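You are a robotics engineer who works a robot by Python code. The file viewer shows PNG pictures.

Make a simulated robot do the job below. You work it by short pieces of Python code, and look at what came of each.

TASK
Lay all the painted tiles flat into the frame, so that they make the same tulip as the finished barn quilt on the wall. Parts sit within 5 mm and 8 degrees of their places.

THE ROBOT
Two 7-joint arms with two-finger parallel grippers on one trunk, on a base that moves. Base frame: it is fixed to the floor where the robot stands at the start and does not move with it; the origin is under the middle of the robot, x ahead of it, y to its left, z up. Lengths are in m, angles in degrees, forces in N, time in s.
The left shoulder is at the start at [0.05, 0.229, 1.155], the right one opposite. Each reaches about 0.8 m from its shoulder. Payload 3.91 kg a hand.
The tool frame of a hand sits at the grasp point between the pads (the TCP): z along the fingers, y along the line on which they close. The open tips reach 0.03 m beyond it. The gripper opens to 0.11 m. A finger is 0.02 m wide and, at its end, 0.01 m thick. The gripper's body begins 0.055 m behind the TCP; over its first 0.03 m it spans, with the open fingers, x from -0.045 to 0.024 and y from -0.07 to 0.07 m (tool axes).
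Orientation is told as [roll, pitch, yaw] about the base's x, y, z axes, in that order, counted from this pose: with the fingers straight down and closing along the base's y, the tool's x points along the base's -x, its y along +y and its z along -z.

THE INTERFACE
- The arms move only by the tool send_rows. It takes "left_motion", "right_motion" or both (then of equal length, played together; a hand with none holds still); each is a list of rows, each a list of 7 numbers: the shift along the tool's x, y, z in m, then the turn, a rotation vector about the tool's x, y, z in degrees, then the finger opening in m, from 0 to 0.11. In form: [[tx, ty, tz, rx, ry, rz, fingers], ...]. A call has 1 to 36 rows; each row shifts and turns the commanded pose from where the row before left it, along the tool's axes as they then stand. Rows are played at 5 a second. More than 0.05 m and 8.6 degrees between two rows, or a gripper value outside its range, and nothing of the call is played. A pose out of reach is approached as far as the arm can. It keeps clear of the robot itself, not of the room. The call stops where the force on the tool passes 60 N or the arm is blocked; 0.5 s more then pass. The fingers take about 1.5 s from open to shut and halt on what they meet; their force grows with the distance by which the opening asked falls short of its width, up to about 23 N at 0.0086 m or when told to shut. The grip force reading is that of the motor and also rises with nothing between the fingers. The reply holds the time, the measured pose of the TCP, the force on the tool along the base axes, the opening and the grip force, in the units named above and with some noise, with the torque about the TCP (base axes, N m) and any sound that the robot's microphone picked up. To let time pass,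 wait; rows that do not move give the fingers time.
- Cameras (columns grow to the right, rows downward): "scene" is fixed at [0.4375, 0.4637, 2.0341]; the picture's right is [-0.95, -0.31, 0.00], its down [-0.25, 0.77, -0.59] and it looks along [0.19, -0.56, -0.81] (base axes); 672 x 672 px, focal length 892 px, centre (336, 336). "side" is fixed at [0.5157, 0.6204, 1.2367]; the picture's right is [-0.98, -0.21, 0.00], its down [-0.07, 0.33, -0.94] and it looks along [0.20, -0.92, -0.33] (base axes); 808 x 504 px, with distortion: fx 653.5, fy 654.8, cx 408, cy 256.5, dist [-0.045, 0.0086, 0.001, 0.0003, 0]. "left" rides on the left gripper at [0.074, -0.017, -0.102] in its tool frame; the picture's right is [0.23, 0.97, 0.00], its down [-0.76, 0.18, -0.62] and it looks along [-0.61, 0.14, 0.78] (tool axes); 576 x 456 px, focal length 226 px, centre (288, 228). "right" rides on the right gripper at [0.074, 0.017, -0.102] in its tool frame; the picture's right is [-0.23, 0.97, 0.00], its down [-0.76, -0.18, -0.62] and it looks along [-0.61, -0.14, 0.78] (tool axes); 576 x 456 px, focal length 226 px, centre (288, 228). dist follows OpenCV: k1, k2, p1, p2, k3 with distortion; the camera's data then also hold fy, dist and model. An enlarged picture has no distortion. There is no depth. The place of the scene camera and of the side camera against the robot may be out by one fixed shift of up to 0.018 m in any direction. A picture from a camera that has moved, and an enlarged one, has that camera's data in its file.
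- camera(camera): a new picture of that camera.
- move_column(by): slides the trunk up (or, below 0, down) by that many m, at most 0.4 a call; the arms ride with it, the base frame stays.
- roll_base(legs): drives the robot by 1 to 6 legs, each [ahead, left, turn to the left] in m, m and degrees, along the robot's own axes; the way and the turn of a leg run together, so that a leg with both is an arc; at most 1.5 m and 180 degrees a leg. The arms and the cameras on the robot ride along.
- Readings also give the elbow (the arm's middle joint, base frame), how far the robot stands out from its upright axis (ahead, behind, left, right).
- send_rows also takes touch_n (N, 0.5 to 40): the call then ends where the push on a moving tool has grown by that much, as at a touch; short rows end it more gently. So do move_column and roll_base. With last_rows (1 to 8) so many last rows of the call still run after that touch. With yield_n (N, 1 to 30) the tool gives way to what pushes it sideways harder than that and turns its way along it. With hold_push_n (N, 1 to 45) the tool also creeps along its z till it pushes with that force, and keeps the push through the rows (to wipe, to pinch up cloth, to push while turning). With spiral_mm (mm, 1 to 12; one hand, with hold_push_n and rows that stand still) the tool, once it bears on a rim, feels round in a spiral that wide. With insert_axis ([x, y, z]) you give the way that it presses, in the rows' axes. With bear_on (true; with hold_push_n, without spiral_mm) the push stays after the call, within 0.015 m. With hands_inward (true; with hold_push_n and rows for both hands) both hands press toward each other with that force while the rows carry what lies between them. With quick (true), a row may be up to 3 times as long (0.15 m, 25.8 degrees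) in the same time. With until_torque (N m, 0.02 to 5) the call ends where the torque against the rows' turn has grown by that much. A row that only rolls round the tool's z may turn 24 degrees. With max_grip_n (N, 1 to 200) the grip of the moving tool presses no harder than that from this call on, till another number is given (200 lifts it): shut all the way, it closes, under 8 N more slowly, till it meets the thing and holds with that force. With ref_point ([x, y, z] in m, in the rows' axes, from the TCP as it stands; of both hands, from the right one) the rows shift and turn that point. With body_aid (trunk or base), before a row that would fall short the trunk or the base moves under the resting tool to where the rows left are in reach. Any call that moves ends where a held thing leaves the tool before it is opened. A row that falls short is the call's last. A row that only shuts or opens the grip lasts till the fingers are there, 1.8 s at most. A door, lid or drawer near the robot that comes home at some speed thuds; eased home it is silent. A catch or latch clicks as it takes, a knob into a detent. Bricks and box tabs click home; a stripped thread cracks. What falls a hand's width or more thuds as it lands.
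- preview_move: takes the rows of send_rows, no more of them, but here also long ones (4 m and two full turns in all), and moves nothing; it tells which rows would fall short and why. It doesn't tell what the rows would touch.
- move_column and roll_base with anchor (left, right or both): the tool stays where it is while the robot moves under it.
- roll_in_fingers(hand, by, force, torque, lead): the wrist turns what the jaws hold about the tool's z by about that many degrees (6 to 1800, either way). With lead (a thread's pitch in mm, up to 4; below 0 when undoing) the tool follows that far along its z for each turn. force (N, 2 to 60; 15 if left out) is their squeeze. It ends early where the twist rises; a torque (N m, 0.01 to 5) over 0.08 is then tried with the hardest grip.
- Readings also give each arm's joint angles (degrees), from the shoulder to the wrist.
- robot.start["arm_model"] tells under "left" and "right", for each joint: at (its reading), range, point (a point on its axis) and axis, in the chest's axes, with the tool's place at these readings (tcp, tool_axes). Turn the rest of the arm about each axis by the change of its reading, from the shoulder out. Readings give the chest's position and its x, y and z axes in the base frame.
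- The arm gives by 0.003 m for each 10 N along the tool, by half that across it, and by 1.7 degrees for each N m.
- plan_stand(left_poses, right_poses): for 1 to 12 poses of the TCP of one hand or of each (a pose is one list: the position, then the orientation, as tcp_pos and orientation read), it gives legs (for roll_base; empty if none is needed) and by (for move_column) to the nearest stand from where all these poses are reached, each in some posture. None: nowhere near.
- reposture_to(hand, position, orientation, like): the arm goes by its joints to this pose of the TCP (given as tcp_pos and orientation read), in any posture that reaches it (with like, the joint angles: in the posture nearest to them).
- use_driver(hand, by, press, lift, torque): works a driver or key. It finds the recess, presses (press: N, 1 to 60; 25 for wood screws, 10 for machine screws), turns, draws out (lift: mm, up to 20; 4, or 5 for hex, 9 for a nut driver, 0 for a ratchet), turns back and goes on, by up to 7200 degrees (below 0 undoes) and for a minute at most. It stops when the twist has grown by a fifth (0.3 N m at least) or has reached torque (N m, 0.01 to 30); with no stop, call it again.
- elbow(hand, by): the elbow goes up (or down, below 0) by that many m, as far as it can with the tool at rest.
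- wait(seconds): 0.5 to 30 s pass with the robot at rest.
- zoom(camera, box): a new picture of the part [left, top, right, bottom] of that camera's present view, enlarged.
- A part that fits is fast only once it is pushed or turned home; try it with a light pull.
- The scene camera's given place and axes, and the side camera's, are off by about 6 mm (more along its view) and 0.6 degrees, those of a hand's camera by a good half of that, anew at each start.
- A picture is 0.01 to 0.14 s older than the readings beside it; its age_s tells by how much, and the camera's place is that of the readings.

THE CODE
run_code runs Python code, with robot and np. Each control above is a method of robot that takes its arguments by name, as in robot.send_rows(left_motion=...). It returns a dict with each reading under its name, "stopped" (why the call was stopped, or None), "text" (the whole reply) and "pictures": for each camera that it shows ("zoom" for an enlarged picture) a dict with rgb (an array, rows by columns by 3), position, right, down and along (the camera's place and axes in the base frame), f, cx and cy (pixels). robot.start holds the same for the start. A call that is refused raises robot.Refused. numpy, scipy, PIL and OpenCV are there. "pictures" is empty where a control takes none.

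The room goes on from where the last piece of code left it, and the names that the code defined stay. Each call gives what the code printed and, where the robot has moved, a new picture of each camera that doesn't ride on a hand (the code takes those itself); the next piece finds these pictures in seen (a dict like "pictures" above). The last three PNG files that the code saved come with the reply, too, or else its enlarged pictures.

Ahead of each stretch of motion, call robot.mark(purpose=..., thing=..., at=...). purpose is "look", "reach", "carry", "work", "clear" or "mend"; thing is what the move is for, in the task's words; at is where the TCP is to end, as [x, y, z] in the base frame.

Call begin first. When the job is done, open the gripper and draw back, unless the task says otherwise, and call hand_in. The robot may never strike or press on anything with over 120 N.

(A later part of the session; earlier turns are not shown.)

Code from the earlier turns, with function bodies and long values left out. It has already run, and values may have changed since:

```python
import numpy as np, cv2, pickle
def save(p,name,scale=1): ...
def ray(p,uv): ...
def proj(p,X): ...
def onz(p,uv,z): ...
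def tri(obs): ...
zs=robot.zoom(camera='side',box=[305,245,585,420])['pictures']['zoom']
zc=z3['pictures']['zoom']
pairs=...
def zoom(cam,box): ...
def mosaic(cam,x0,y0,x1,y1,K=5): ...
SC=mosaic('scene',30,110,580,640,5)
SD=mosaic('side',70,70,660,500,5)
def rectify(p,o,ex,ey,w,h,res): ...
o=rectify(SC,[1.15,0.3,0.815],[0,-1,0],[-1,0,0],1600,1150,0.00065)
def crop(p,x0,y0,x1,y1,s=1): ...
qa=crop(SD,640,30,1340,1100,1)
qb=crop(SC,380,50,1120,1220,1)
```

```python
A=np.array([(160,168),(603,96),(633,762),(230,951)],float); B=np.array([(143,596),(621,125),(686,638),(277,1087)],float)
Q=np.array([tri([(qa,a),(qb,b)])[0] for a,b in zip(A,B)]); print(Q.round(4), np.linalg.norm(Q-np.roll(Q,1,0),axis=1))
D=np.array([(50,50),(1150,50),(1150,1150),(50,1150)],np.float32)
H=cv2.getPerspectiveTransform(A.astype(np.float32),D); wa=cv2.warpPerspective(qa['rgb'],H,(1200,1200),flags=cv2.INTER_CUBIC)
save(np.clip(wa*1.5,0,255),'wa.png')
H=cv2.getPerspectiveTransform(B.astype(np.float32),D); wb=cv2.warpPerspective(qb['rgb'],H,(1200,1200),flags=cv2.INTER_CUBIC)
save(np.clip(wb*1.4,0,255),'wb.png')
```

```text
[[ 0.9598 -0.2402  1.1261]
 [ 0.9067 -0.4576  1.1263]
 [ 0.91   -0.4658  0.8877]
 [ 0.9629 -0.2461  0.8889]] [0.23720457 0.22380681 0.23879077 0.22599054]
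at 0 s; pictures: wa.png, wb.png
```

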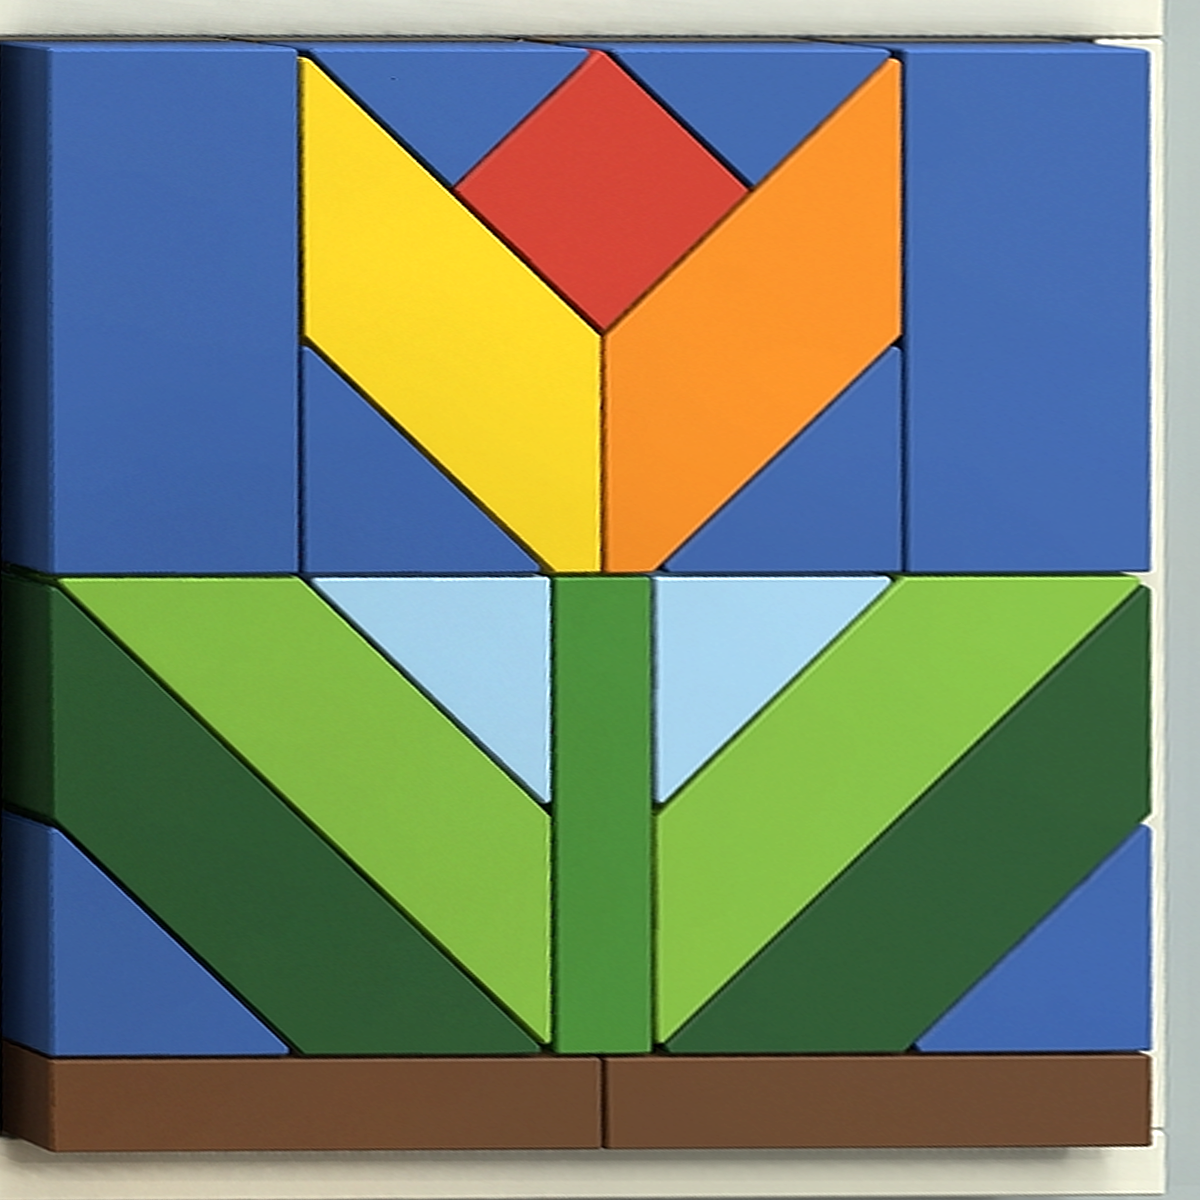

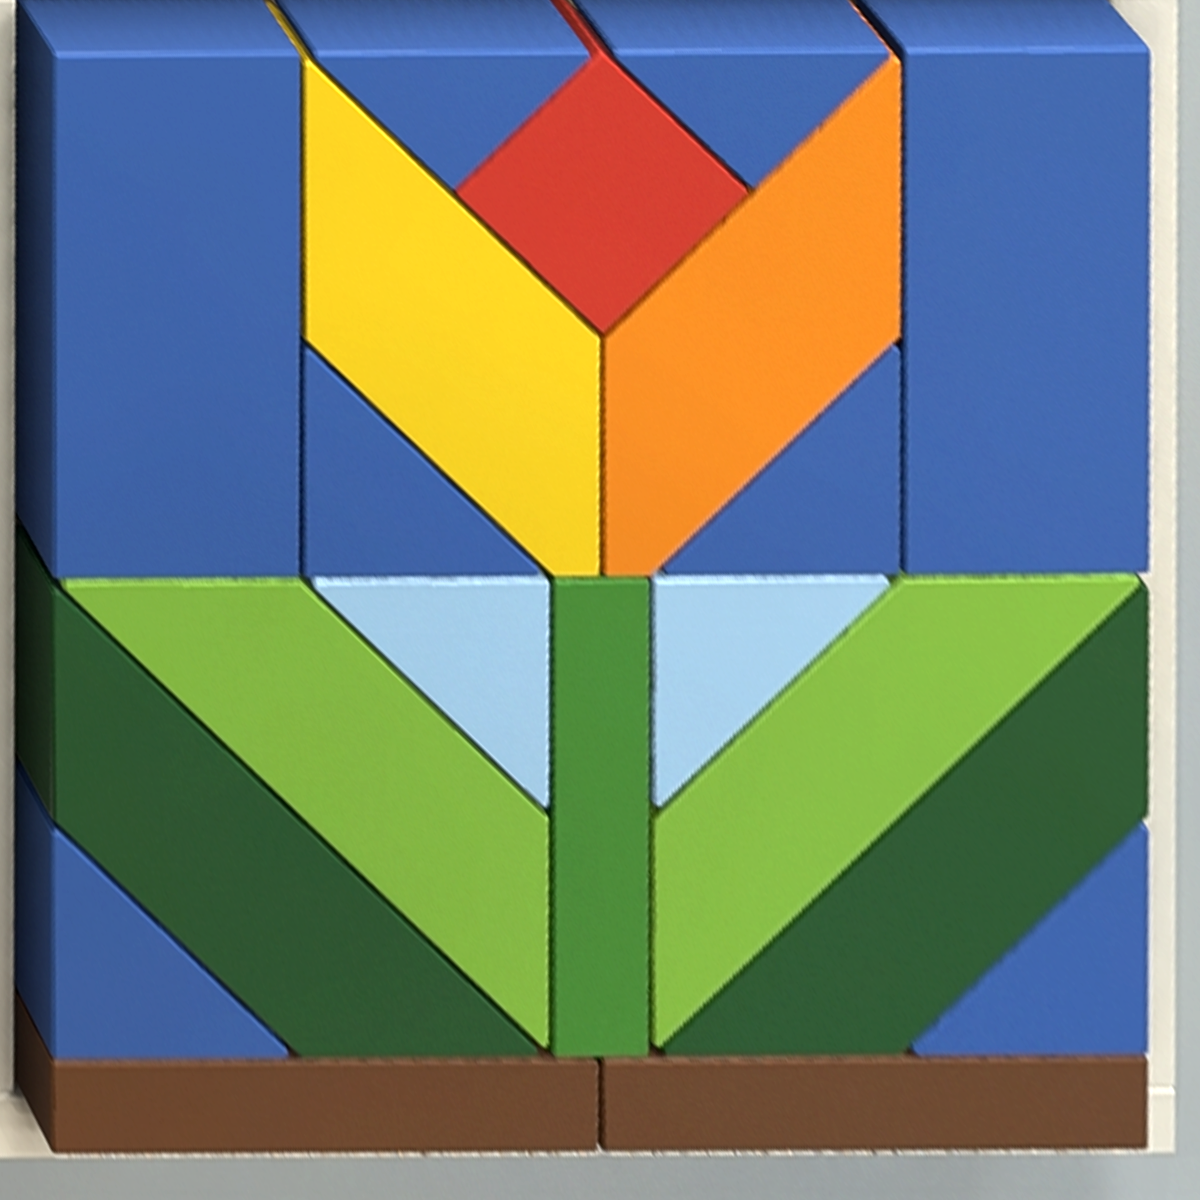

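```python
a=zoom('side',[325,365,460,449]); save(a,'a.png',2)
b=zoom('side',[205,370,340,454]); save(b,'b.png',2)
c=zoom('side',[310,295,445,379]); save(c,'c.png',2)
```

```text
at 0 s; pictures: a.png, b.png, c.png
```

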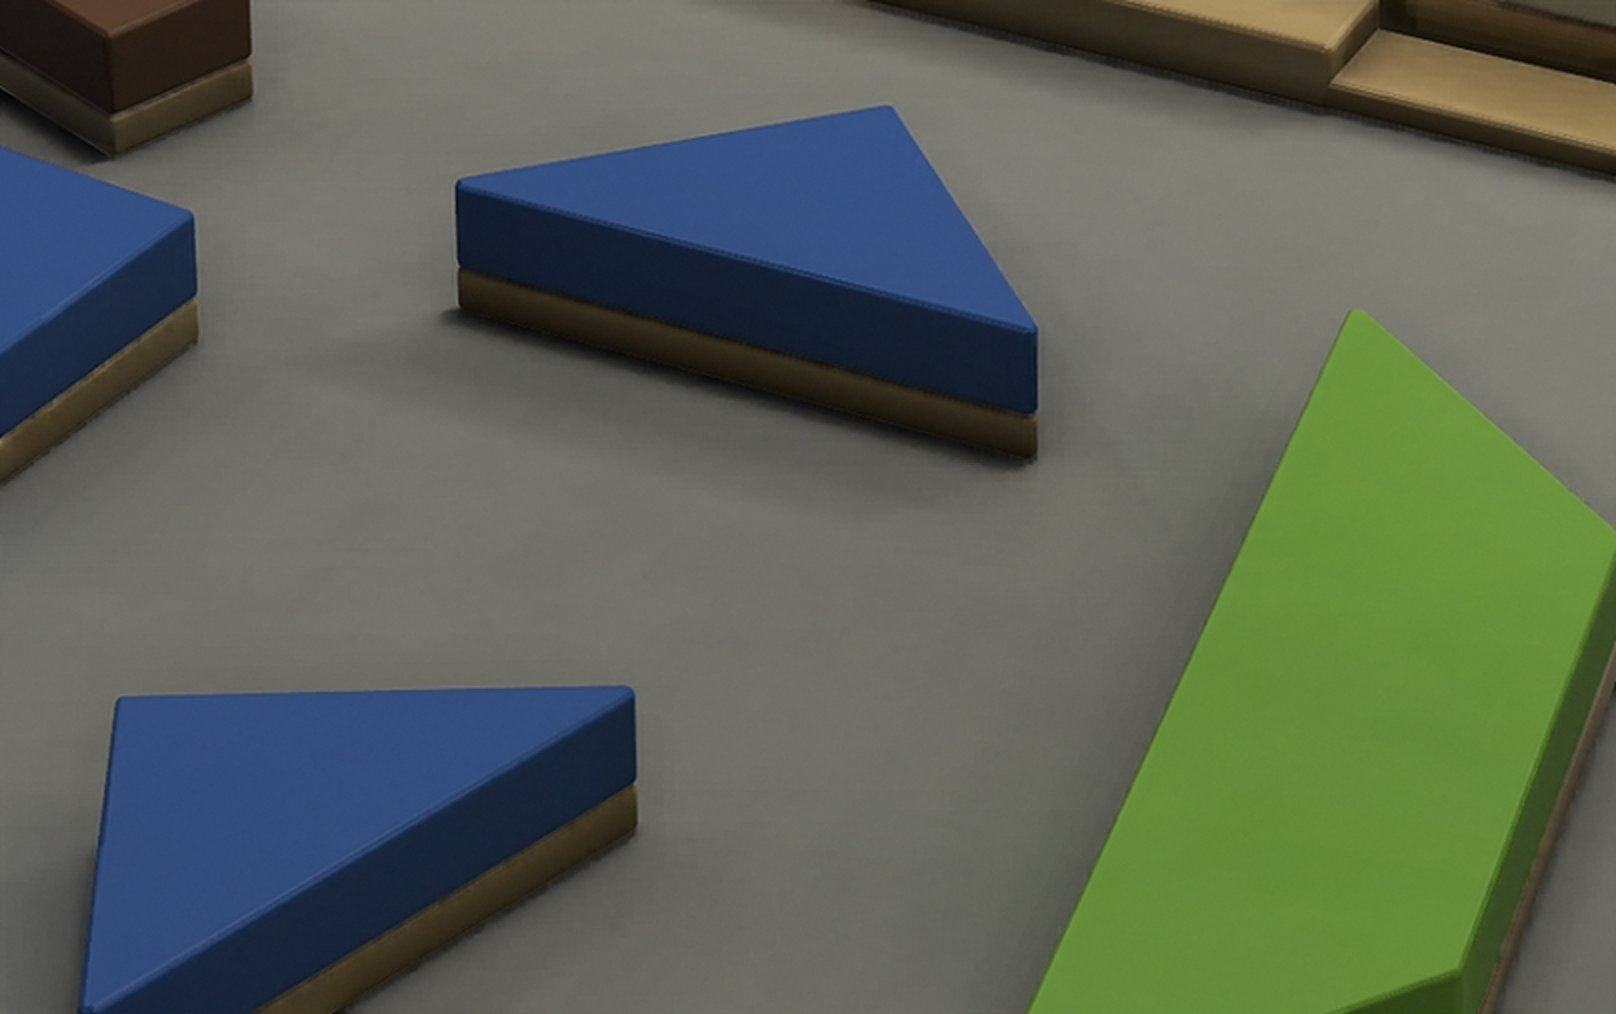

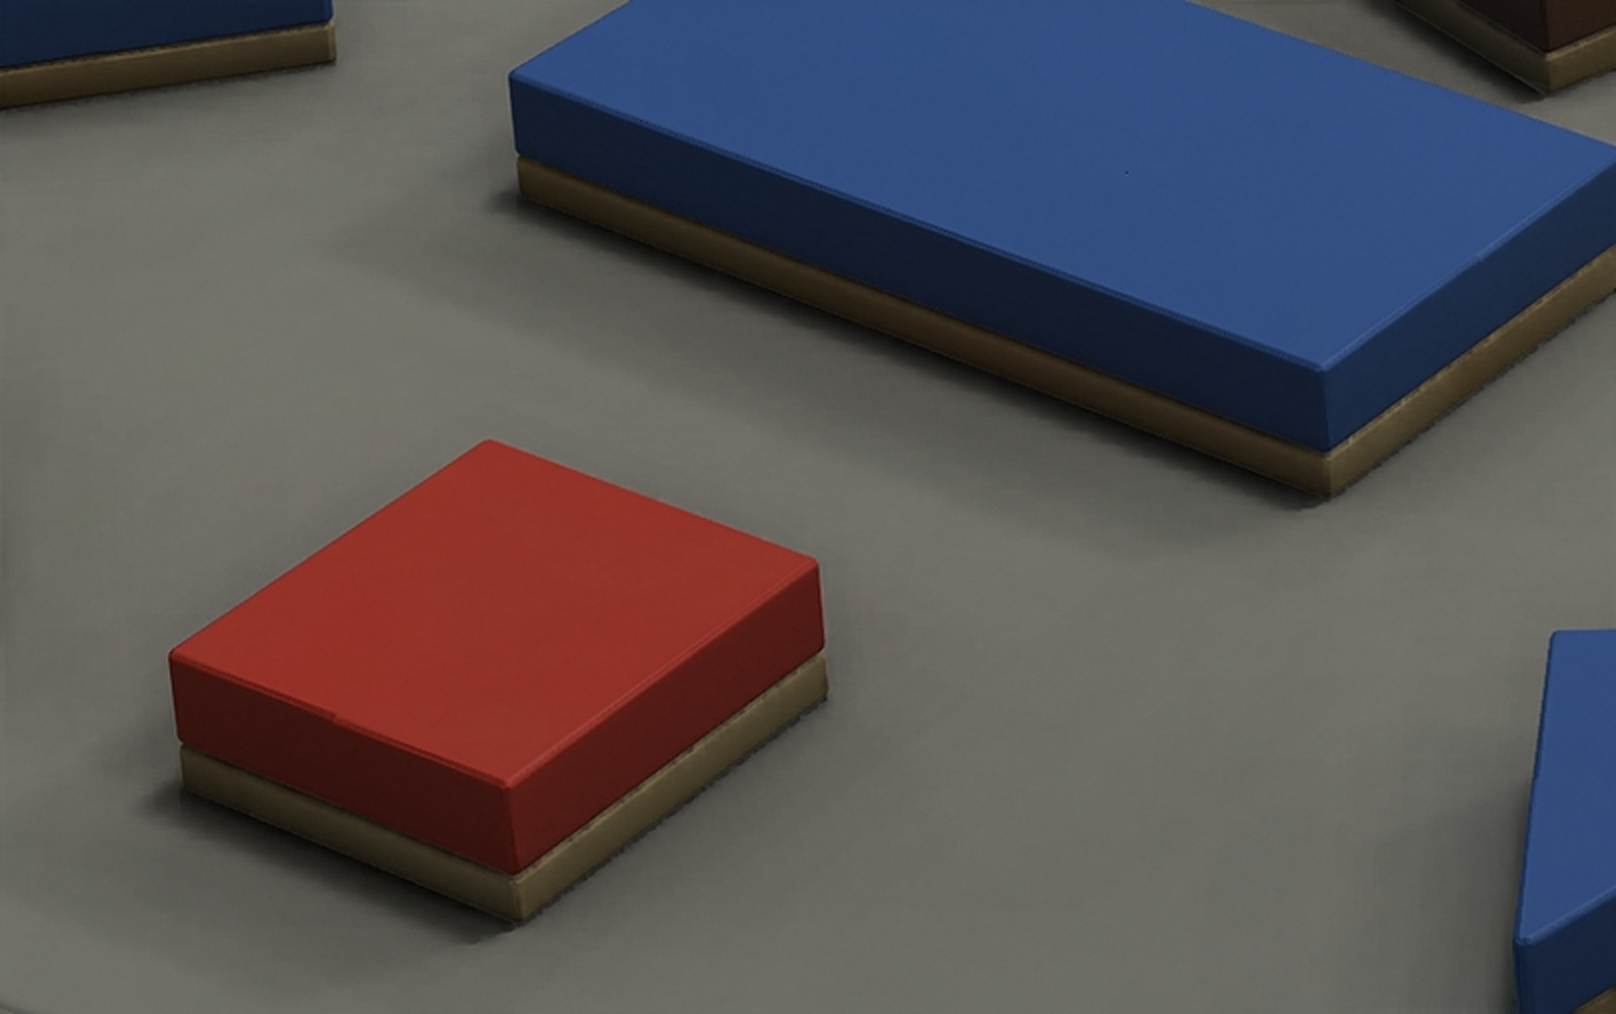

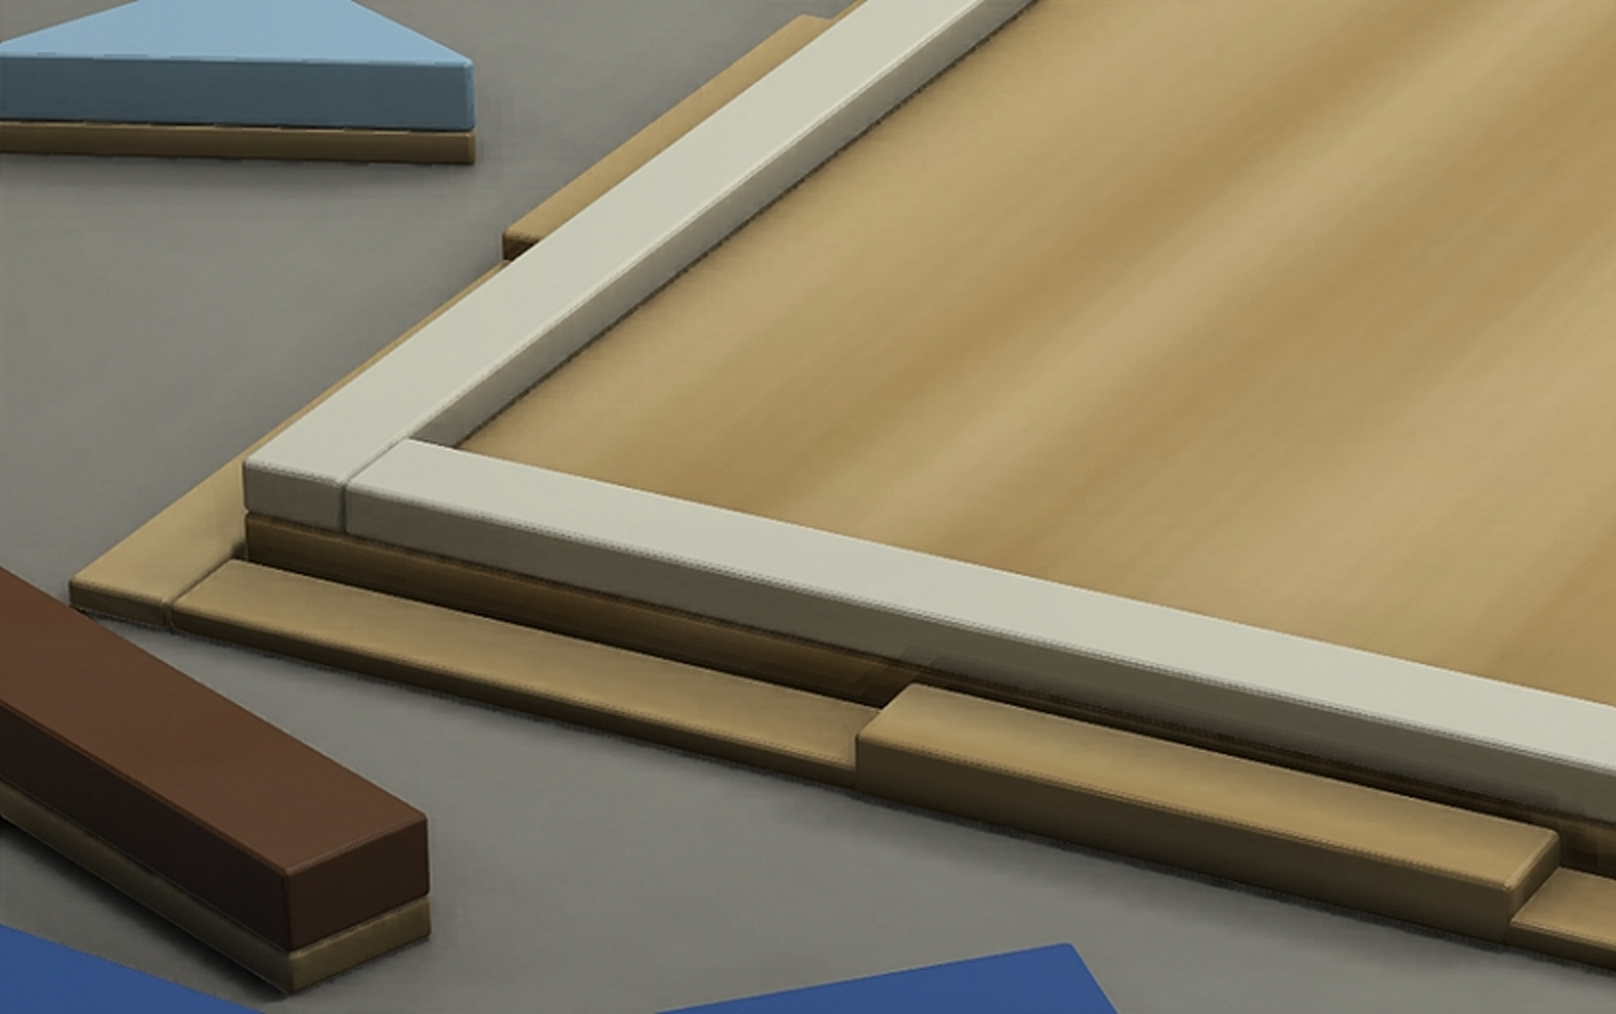

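```python
from scipy.optimize import least_squares
from scipy.spatial.transform import Rotation as Rot
from scipy.ndimage import map_coordinates, gaussian_filter1d
def ccw(P):
    P=np.array(P,float); a=np.sum(P[:,0]*np.roll(P[:,1],-1)-P[:,1]*np.roll(P[:,0],-1))
    return P if a>0 else P[::-1].copy()
def cent(P):
    x,y=P[:,0],P[:,1]; c=x*np.roll(y,-1)-y*np.roll(x,-1); a=c.sum()/2
    return np.array([((x+np.roll(x,-1))*c).sum(),((y+np.roll(y,-1))*c).sum()])/(6*a)
def R2(a): return np.array([[np.cos(a),-np.sin(a)],[np.sin(a),np.cos(a)]])
def inset(P,d):
    n=len(P); d=np.broadcast_to(d,n); E=np.roll(P,-1,0)-P; E=E/np.linalg.norm(E,axis=1)[:,None]; N=np.stack([E[:,1],-E[:,0]],1)
    c=np.sum(N*P,1)-d
    return np.array([np.linalg.solve(np.array([N[i-1],N[i]]),[c[i-1],c[i]]) for i in range(n)])
# slots, pattern units, origin at the pattern's middle
L={'brown':[(0,0),(5.5,0),(5.5,1),(0,1)],'corner':[(0,1),(2.5,1),(0,3.5)],'dg':[(0,6),(0,3.5),(2.5,1),(5,1)],'lg':[(0,6),(5,1),(5,3.5),(2.5,6)],
'lb':[(2.5,6),(5,3.5),(5,6)],'rect':[(0,6),(2.5,6),(2.5,11.5),(0,11.5)],'under':[(2.5,6),(5,6),(2.5,8.5)],'petal':[(2.5,11.5),(2.5,8.5),(5,6),(5.5,6),(5.5,8.5)],'top':[(2.5,11.5),(4,10),(5.5,11.5)]}
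SLOT={}
for k,P in L.items():
    P=np.array(P,float)-[5.5,5.75]; SLOT[k+'L']=ccw(P); SLOT[k+'R']=ccw(P*[-1,1])
SLOT['stem']=ccw(np.array([(5,1),(6,1),(6,6),(5,6)],float)-[5.5,5.75]); SLOT['red']=ccw(np.array([(5.5,8.5),(7,10),(5.5,11.5),(4,10)],float)-[5.5,5.75])
SHAPE={'brown':'brownL','tri':'cornerL','stri':'topL','trap':'dgL','rect':'rectL','yel':'petalL','ora':'petalR','stem':'stem','red':'red'}
SHAPE={k:SLOT[v]-cent(SLOT[v]) for k,v in SHAPE.items()}
# rough top corners read in the top-down view
T0={'dgA':('trap',[(465,195),(497,262),(458,367),(390,399)]),'tA':('tri',[(613,271),(584,372),(549,308)]),'ora':('ora',[(785,337),(893,356),(902,368),(839,411),(709,390)]),
'lbA':('tri',[(938,400),(997,444),(953,501)]),'rectB':('rect',[(1093,438),(1260,476),(1242,551),(1077,514)]),'sA':('stri',[(1439,410),(1473,461),(1421,496)]),
'tD':('tri',[(1349,509),(1418,585),(1343,584)]),'dgB':('trap',[(1525,488),(1559,553),(1526,659),(1459,693)]),'red':('red',[(386,447),(447,465),(429,526),(368,508)]),
'rectA':('rect',[(550,420),(622,446),(565,605),(494,580)]),'brA':('brown',[(716,435),(739,451),(640,591),(616,574)]),'tB':('tri',[(433,638),(451,708),(361,657)]),
'tC':('tri',[(584,644),(621,707),(557,743)]),'lgA':('trap',[(362,779),(574,792),(519,841),(409,835)]),'brB':('brown',[(1237,618),(1262,631),(1186,784),(1160,771)]),
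'lbB':('tri',[(1291,703),(1344,752),(1294,805)]),'lgB':('trap',[(1230,830),(1339,854),(1378,917),(1168,871)]),'stem':('stem',[(1478,776),(1507,780),(1483,934),(1454,930)]),
'yel':('yel',[(1163,956),(1287,998),(1320,1066),(1310,1073),(1201,1036)]),'sB':('stri',[(1399,953),(1480,988),(1422,1011)])}
def rigid(A,B):
    a,b=A.mean(0),B.mean(0); H=(A-a).T@(B-b); th=np.arctan2(H[0,1]-H[1,0],H[0,0]+H[1,1]); t=b-R2(th)@a
    return np.r_[t,th], np.sqrt(np.mean(np.sum((A@R2(th).T+t-B)**2,1)))
def match(A,B):
    return min((rigid(A,np.roll(B,k,0)) for k in range(len(B))),key=lambda r:r[1])
TP={};KIND={}
for k,(s,P) in T0.items():
    P=np.array(P,float); W=ccw(np.stack([1.15-P[:,1]*0.00065,0.3-P[:,0]*0.00065],1))
    TP[k],e=match(inset(SHAPE[s]*0.0205,0.0006),W); KIND[k]=s
    print(k,TP[k].round(4),round(e*1000,2),(np.linalg.norm(W-np.roll(W,1,0),axis=1)*1000).round(1))
P=np.array([(776,545),(1116,625),(1030,977),(689,896)],float); W=np.stack([1.15-P[:,1]*0.00065,0.3-P[:,0]*0.00065],1); print(W,W.mean(0),np.linalg.norm(W-np.roll(W,1,0),axis=1))
```

```text
dgA [0.952  0.0078 0.4338] 0.58 [141.3  48.8  72.8  48.3]
tA [ 0.9439 -0.0784 -2.6325] 0.88 [48.1 47.4 68.3]
ora [ 0.9065 -0.2267  0.6137] 0.48 [60.2 85.6 49.6  9.7 71.3]
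lbA [ 0.8586 -0.3256  0.9273] 1.43 [66.4 46.8 47.8]
rectB [ 0.8284 -0.4592  2.9195] 0.6 [ 50.5 109.9  50.1 111.3]
sA [ 0.8538 -0.6387 -0.2007] 0.78 [57.1 40.7 39.8]
tD [ 0.7865 -0.5906 -1.6182] 1.24 [48.9 48.8 66.7]
dgB [ 0.7617 -0.6843  0.4769] 0.87 [140.   48.8  72.2  47.7]
red [0.8338 0.0351 0.4985] 0.67 [41.3 41.3 41.3 41.3]
rectA [ 0.8167 -0.0625  1.23  ] 0.89 [110.2  48.9 109.8  49.8]
brA [ 0.8167 -0.1405 -0.6194] 0.41 [111.3  19.1 111.5  18.2]
tB [0.7159 0.0303 1.8332] 1.14 [48.4 67.2 47. ]
tC [ 0.6963 -0.0817  0.5204] 1.24 [66.7 47.7 47.5]
lgA [ 0.6244 -0.003  -0.8467] 1.51 [ 47.5  71.6  47.9 138.1]
brB [ 0.6944 -0.4873  2.6777] 0.43 [111.3  18.9 111.   18.3]
lbB [ 0.6603 -0.5512  0.8172] 1.47 [66.3 47.4 46.9]
lgB [ 0.5838 -0.5308  2.1402] 0.87 [ 48.3 139.7  48.2  72.5]
stem [ 0.5942 -0.6623 -1.7248] 0.21 [101.3  19.  101.3  19. ]
yel [ 0.4893 -0.5085 -1.1119] 1.1 [57.6 74.8  7.9 49.1 85.1]
sB [ 0.5105 -0.6319 -1.9787] 0.59 [40.6 40.6 57.4]
[[ 0.79575 -0.2044 ]
 [ 0.74375 -0.4254 ]
 [ 0.51495 -0.3695 ]
 [ 0.5676  -0.14785]] [ 0.6555125 -0.2867875] [0.23505388 0.22703524 0.23552972 0.22781735]
at 0 s; pictures: none, as the robot has not moved
```

```python
def adj(p,c):
    # c: shift (base axes) and turn (rotation vector, base axes) of a fixed camera
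    R=Rot.from_rotvec(c[3:6]).as_matrix(); q=dict(p); q['position']=p['position']+c[:3]
    M=np.stack([p['right'],p['down'],p['along']],1); U,_,Vt=np.linalg.svd(M); M=R@U@Vt
    q['right'],q['down'],q['along']=M.T
    return q
RR=0.0006
def edge_lines(P,ztop,cpos,r=RR):
    """top edges of prism P (ccw, sharp outline) as the camera sees them: list of (A,B,outward normal,near?)"""
    out=[]
    for i in range(len(P)):
        a,b=P[i],P[(i+1)%len(P)]; e=(b-a)/np.linalg.norm(b-a); n=np.array([e[1],-e[0]])
        h=(cpos[:2]-a)@n; v=cpos[2]-ztop
        if h>0: nh=nz=0.707
        else:
            s=np.hypot(h,v); nh,nz=v/s,-h/s
        o=-n*r*(1-nh); z=ztop-r*(1-nz)
        out.append((np.r_[a+o,z],np.r_[b+o,z],n,h>0))
    return out
def fimg(p):
    if '_f' not in p or p['_f'][0] is not p['rgb']:
        p['_f']=(p['rgb'],cv2.GaussianBlur(p['rgb'].astype(np.float32),(0,0),0.7))
    return p['_f'][1]
def find_edge(img,cam,A,B,n,win,nseg=4,trim=0.004,minc=6,occl=None):
    """measure the edge near segment A-B; returns list of (uv, fraction, contrast)"""
    Ln=np.linalg.norm(B-A); res=[]
    if Ln<2.5*trim: trim=Ln*0.25
    ts=np.linspace(trim/Ln,1-trim/Ln,nseg+1); H,W=img.shape[:2]
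    for t0,t1 in zip(ts[:-1],ts[1:]):
        X=A+np.outer([t0,t1],B-A)
        if np.min((X-cam['position'])@cam['along'])<0.03: continue
        if occl is not None and occl(cam,A+np.outer(np.linspace(t0,t1,3),B-A)): continue
        uv=proj(cam,X); d=uv[1]-uv[0]; l=np.linalg.norm(d)
        if l<2: continue
        d/=l; m=np.array([d[1],-d[0]]); mid=X.mean(0); dn=(proj(cam,mid+np.r_[n,0]*0.001)-proj(cam,mid))[0]
        if dn@m<0: m=-m
        sc=cam['f']/((mid-cam['position'])@cam['along']); w=max(win*sc,2.5)
        s=np.arange(-w-2,w+2.01,0.25); tt=np.linspace(0,l,int(min(max(l,4),40)))
        G=uv[0]+tt[:,None,None]*d+s[None,:,None]*m-0.5
        if G[...,0].min()<1 or G[...,1].min()<1 or G[...,0].max()>W-2 or G[...,1].max()>H-2: continue
        pr=cv2.remap(img,G[...,0].astype(np.float32),G[...,1].astype(np.float32),cv2.INTER_LINEAR).mean(0)
        g=np.linalg.norm(gaussian_filter1d(pr,2.5,axis=0,order=1,mode='nearest'),axis=1)*4
        gw=g*np.exp(-0.5*(s/(w*0.9))**2); gw[np.abs(s)>w]=0
        k=np.argmax(gw)
        while 0<k<len(g)-1 and g[k+1]>g[k]: k+=1
        while 0<k<len(g)-1 and g[k-1]>g[k]: k-=1
        if g[k]<minc or abs(s[k])>w or k in(0,len(g)-1): continue
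        o=0.5*(g[k-1]-g[k+1])/(g[k-1]-2*g[k]+g[k+1]-1e-9)
        res.append((uv.mean(0)+(s[k]+o*0.25)*m,(t0+t1)/2,g[k]))
    return res
def line_res(cam,A,B,uv):
    """distance (m) of the rays through uv from the line A-B"""
    d=ray(cam,uv); N=np.cross(d,B-A); N/=np.linalg.norm(N,axis=1)[:,None]
    return N@(A-cam['position'])
def tile_poly(kind,pose,u,d): return inset(SHAPE[kind]*u,d)@R2(pose[2]).T+pose[:2]
def rect_poly(pose,w,h): return np.array([(-w/2,-h/2),(w/2,-h/2),(w/2,h/2),(-w/2,h/2)])@R2(pose[2]).T+pose[:2]
names=list(TP)
G=dict(u=0.0205,d=0.0008,zt=0.815,W=0.2274,H=0.2353,rw=0.014,zr=0.817)
FP=np.array([0.6555,-0.2868,np.radians(-90-13.3)])
CAL={'scene':np.zeros(6),'side':np.zeros(6)}
def obj_lines(o,g,tp,fp,cpos):
    if o=='fin':
        P=rect_poly(fp,g['W'],g['H'])[::-1]; return edge_lines(P,g['zr'],cpos)
    if o=='fout': return edge_lines(rect_poly(fp,g['W']+2*g['rw'],g['H']+2*g['rw']),g['zr'],cpos)
    return edge_lines(tile_poly(KIND[o],tp[o],g['u'],g['d']),g['zt'],cpos)
# first: side camera from hand-read points
pts=[(a,b) for a,b in pairs.values()]
obsA=[(zc,np.array(a)/2) for a,b in pts]+[(qb,b) for b in B]; obsB=[(zs,np.array(b)/2) for a,b in pts]+[(qa,a) for a in A]
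def f(x):
    r=[]
    for (p,a),(q,b) in zip(obsA,obsB):
        p=adj(p,x[:6]);q=adj(q,x[6:]); d1=ray(p,a)[0];d2=ray(q,b)[0]; n=np.cross(d1,d2); r.append(n@(p['position']-q['position'])/np.linalg.norm(n)/0.0003)
    return np.r_[r,x[:3]/0.008,x[3:6]/0.007,x[6:9]/0.008,x[9:]/0.007]
r=least_squares(f,np.zeros(12)); print(r.x.round(4),r.fun.round(1))
CAL['scene'],CAL['side']=r.x[:6],r.x[6:]
XX=[]
for k,(p,a),(q,b) in zip(list(pairs)+['q']*4,obsA,obsB):
    X=tri([(adj(p,CAL['scene']),a),(adj(q,CAL['side']),b)])[0]; XX.append(X); print(k,X.round(4))
```

```text
[-0.      0.0018 -0.0032  0.0093  0.0043  0.0003  0.     -0.0018  0.0032
 -0.0086 -0.0041 -0.0002] [ 1.4 -2.4 -1.   1.8 -0.1  3.4  0.2 -0.4 -0.4 -0.4  1.  -0.2 -0.4  1.4
  1.8 -1.1 -1.5 -3.  -0.7  0.5  0.4 -0.3 -0.   0.2 -0.4  1.3  0.6  0.
  0.  -0.2  0.4 -1.2 -0.6 -0. ]
outer far-right [ 0.7361 -0.3939  0.8505]
outer near-right [ 0.4909 -0.3349  0.8493]
outer near-left [ 0.5479 -0.0984  0.8474]
outer far-left [ 0.7943 -0.1571  0.8488]
in fr [ 0.7259 -0.3776  0.8505]
in nr [ 0.5084 -0.3267  0.8467]
in nl [ 0.5588 -0.1146  0.847 ]
in fl [ 0.7776 -0.1675  0.8486]
floor fr [ 0.7261 -0.3779  0.8441]
tri a [ 0.6772 -0.0722  0.8461]
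tri b [ 0.7162 -0.0479  0.8461]
tri c [ 0.6541 -0.0338  0.8444]
tri c bot [ 0.6541 -0.0335  0.8312]
lb a [ 0.8407 -0.3048  0.8489]
lb c [ 0.8035 -0.2763  0.8487]
lb bot [ 0.8046 -0.2778  0.834 ]
rect [ 0.7967 -0.3523  0.8494]
rect bot [ 0.7975 -0.354   0.8351]
q [ 0.9409 -0.2078  1.1425]
q [ 0.8887 -0.4152  1.1443]
q [ 0.8896 -0.4174  0.9182]
q [ 0.9407 -0.208   0.9181]
at 0 s; pictures: none, as the robot has not moved
```

```python
hl1=zoom('left',[0,80,240,270]); hl2=zoom('left',[170,150,362,302]); hr1=zoom('right',[170,170,420,368])
save(hl1,'a.png',2); save(hl2,'b.png',2); save(hr1,'c.png',2)
for p in (hl1,hr1): print({a:b for a,b in p.items() if a!='rgb'})
r=robot.camera(camera='left'); print(r['text'])
```

```text
{'position': array([ 0.3436, -0.0282,  1.231 ]), 'right': array([-2.269e-01,  9.739e-01, -1.000e-04]), 'down': array([0.7601, 0.1772, 0.6252]), 'along': array([ 0.6089,  0.1417, -0.7805]), 'f': 541.4, 'cx': 691.2, 'cy': 355.2, 'age_s': 0.101}
{'position': array([ 0.2443, -0.2518,  1.16  ]), 'right': array([0.2258, 0.9742, 0.0015]), 'down': array([ 0.7619, -0.1776,  0.623 ]), 'along': array([ 0.6071, -0.1395, -0.7823]), 'f': 519.5, 'cx': 271.9, 'cy': 133.6, 'age_s': 0.115}
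taken
at 0 s; pictures: a.png, b.png, c.png
```

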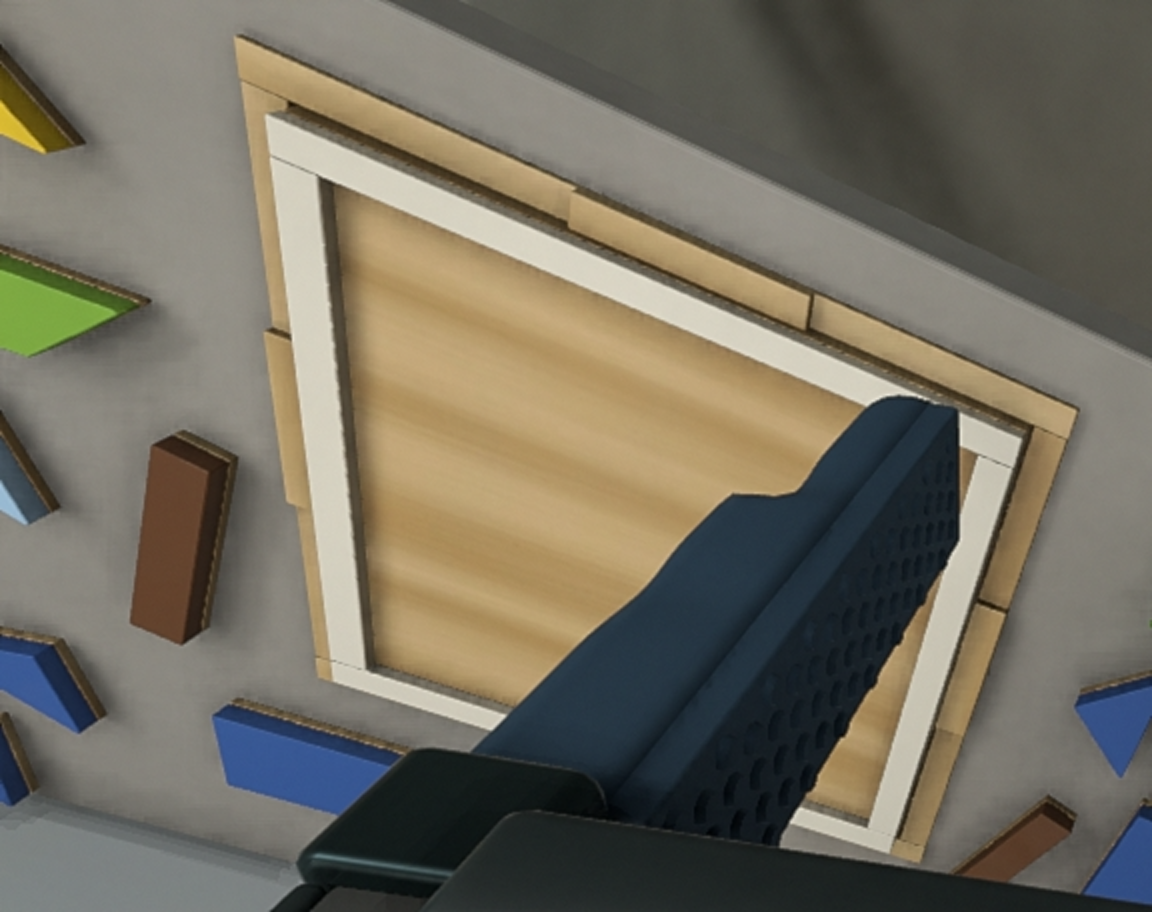

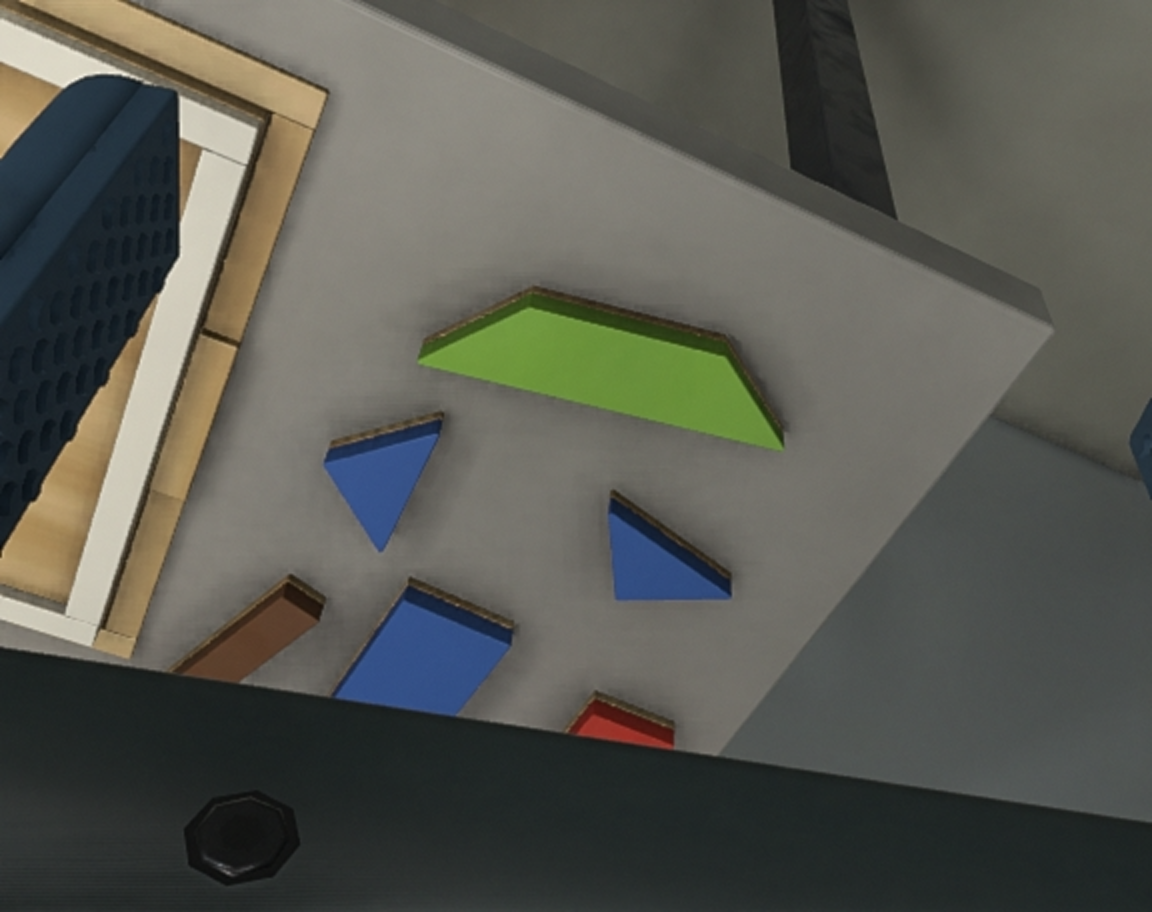

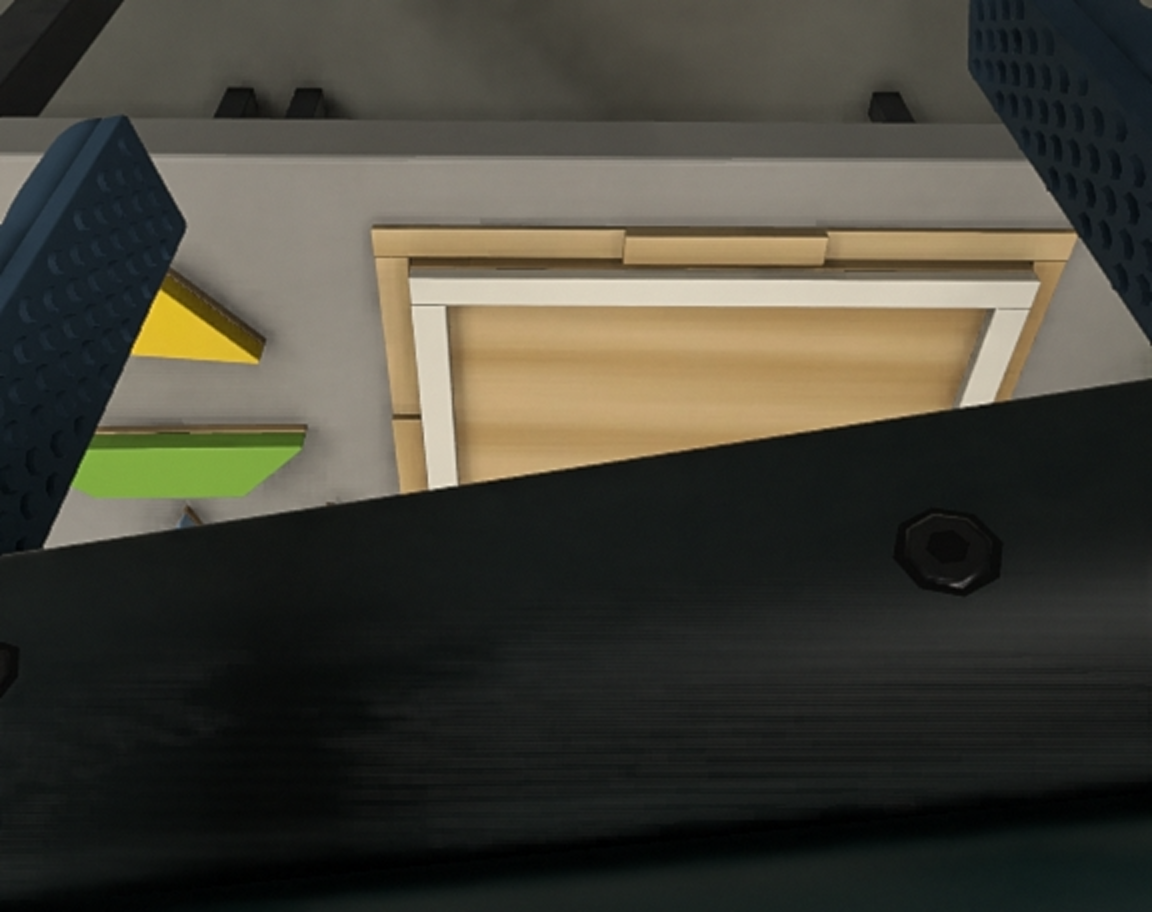

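```python
PO={k:[('scene',zc,np.array(a)/2),('side',zs,np.array(b)/2)] for k,(a,b) in pairs.items()}
for i in range(4): PO['q%d'%i]=[('scene',qb,B[i]),('side',qa,A[i])]
del PO['in nr'][1]
for k,a in {'outer near-right':(266,114),'outer near-left':(1023,437),'outer far-left':(889,853),'outer far-right':(333,681),'in nr':(318,175),'in nl':(978,456),'in fl':(867,827),'in fr':(365,668),'rect':(213,715),'tri a':(1075,709),'tri b':(1120,777)}.items(): PO[k].append(('left',hl1,np.array(a)/2))
PO['tri c'].append(('left',hl2,np.array((442,431))/2))
for k,a in {'outer near-right':(410,278),'outer near-left':(1039,281),'in nr':(445,305),'in nl':(994,308)}.items(): PO[k].append(('right',hr1,np.array(a)/2))
cams=['scene','side','left','right']; keys=list(PO)
X0=np.array([tri([(p,a) for c,p,a in PO[k]])[0] for k in keys])
def f(x):
    C=dict(zip(cams,x[:24].reshape(4,6))); X=x[27:].reshape(-1,3); r=[]
    for k,Xk in zip(keys,X):
        for c,p,a in PO[k]: r+=list((proj(adj(p,C[c]),Xk)[0]-a)/0.7)
    for c in cams:
        fx=c in('scene','side'); r+=list((C[c][:3]-(x[24:27] if fx else 0))/(0.005 if fx else 0.0025))+list(C[c][3:]/(0.007 if fx else 0.004))
    r+=list(x[24:27]/0.008)
    zt=[X[keys.index(k),2] for k in ['tri a','tri b','tri c','lb a','lb c','rect']]; r+=list((zt-np.mean(zt))/0.0005)
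    zt=[X[i,2] for i in range(8)]; r+=list((zt-np.mean(zt))/0.0005)
    return np.array(r)
r=least_squares(f,np.r_[np.zeros(27),X0.ravel()],loss='soft_l1',x_scale=0.005); print(r.x[:24].reshape(4,6).round(4),r.x[24:27].round(4)); print(np.abs(r.fun).max(),r.cost)
XX=r.x[27:].reshape(-1,3)
for k,X in zip(keys,XX): print(k,X.round(4))
CAL=dict(zip(cams,r.x[:24].reshape(4,6).copy()))
print(np.linalg.norm(XX[4:8]-np.roll(XX[4:8],1,0),axis=1),np.linalg.norm(XX[-4:]-np.roll(XX[-4:],1,0),axis=1))
```

```text
[[-0.005  -0.0058  0.0058  0.0051  0.0014 -0.0017]
 [ 0.     -0.0143  0.0057 -0.0026 -0.0023 -0.0009]
 [-0.003   0.0022  0.0018 -0.0015  0.0017  0.0012]
 [ 0.0039 -0.0012 -0.0029 -0.0011 -0.0004 -0.0017]] [-0.002  -0.0077  0.0049]
183.9645714465259 254.64708008566345
outer far-right [ 0.7395 -0.4255  0.8383]
outer near-right [ 0.4891 -0.3634  0.8383]
outer near-left [ 0.5472 -0.1212  0.8384]
outer far-left [ 0.7987 -0.183   0.8382]
in fr [ 0.729  -0.409   0.8382]
in nr [ 0.5059 -0.3539  0.8381]
in nl [ 0.5584 -0.1378  0.8381]
in fl [ 0.7815 -0.1932  0.8381]
floor fr [ 0.7292 -0.4097  0.8315]
tri a [ 0.679  -0.0948  0.837 ]
tri b [ 0.7188 -0.0705  0.8368]
tri c [ 0.655  -0.0543  0.8365]
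tri c bot [ 0.6553 -0.0554  0.822 ]
lb a [ 0.8465 -0.3351  0.8367]
lb c [ 0.8083 -0.3056  0.8368]
lb bot [ 0.8094 -0.3071  0.8219]
rect [ 0.8015 -0.3848  0.8365]
rect bot [ 0.8023 -0.3857  0.8221]
q0 [ 0.9475 -0.2342  1.1375]
q1 [ 0.8951 -0.4479  1.1379]
q2 [ 0.8966 -0.4512  0.9065]
q3 [ 0.9482 -0.2355  0.9083]
[0.22203355 0.22987579 0.22237247 0.22994299] [0.22919335 0.22004328 0.23140545 0.22182725]
at 0 s; pictures: none, as the robot has not moved
```

```python
for k,Xk in zip(keys,XX):
    for c,p,a in PO[k]:
        e=proj(adj(p,CAL[c]),Xk)[0]-a
        if np.linalg.norm(e)>2: print(k,c,e)
PO['rect']=PO['rect'][:2]; PO['in nr'][0]=('scene',zc,np.array((1196,486))/2)
r=least_squares(f,np.r_[np.zeros(27),X0.ravel()],x_scale=0.005); print(r.x[:24].reshape(4,6).round(4),r.x[24:27].round(4)); print(np.abs(r.fun).max(),r.cost)
XX=r.x[27:].reshape(-1,3); CAL=dict(zip(cams,r.x[:24].reshape(4,6).copy()))
print(XX[:12].round(4))
print(np.linalg.norm(XX[4:8]-np.roll(XX[4:8],1,0),axis=1),np.linalg.norm(XX[-4:]-np.roll(XX[-4:],1,0),axis=1))
```

```text
rect left [128.77520001  37.18112745]
[[-0.0053 -0.0042  0.0041  0.0047  0.0007 -0.0011]
 [ 0.0003 -0.0127  0.004  -0.0023 -0.0028 -0.0004]
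 [-0.0022  0.0023  0.0025 -0.0001  0.0051  0.0015]
 [ 0.0024 -0.0016 -0.0029 -0.0015 -0.     -0.0024]] [-0.0021 -0.0071  0.0034]
2.593585516577467 33.66682125999052
[[ 0.7409 -0.4259  0.8355]
 [ 0.4898 -0.3647  0.8352]
 [ 0.5481 -0.1209  0.8356]
 [ 0.8001 -0.1826  0.8355]
 [ 0.7304 -0.4094  0.8354]
 [ 0.506  -0.3557  0.8356]
 [ 0.5593 -0.1376  0.8353]
 [ 0.7829 -0.1929  0.8355]
 [ 0.7305 -0.4094  0.829 ]
 [ 0.6801 -0.0941  0.8346]
 [ 0.7199 -0.0698  0.8344]
 [ 0.656  -0.0536  0.8341]]
[0.22273049 0.23067519 0.22455086 0.23029058] [0.22954843 0.22040081 0.23176851 0.22219721]
at 0 s; pictures: none, as the robot has not moved
```

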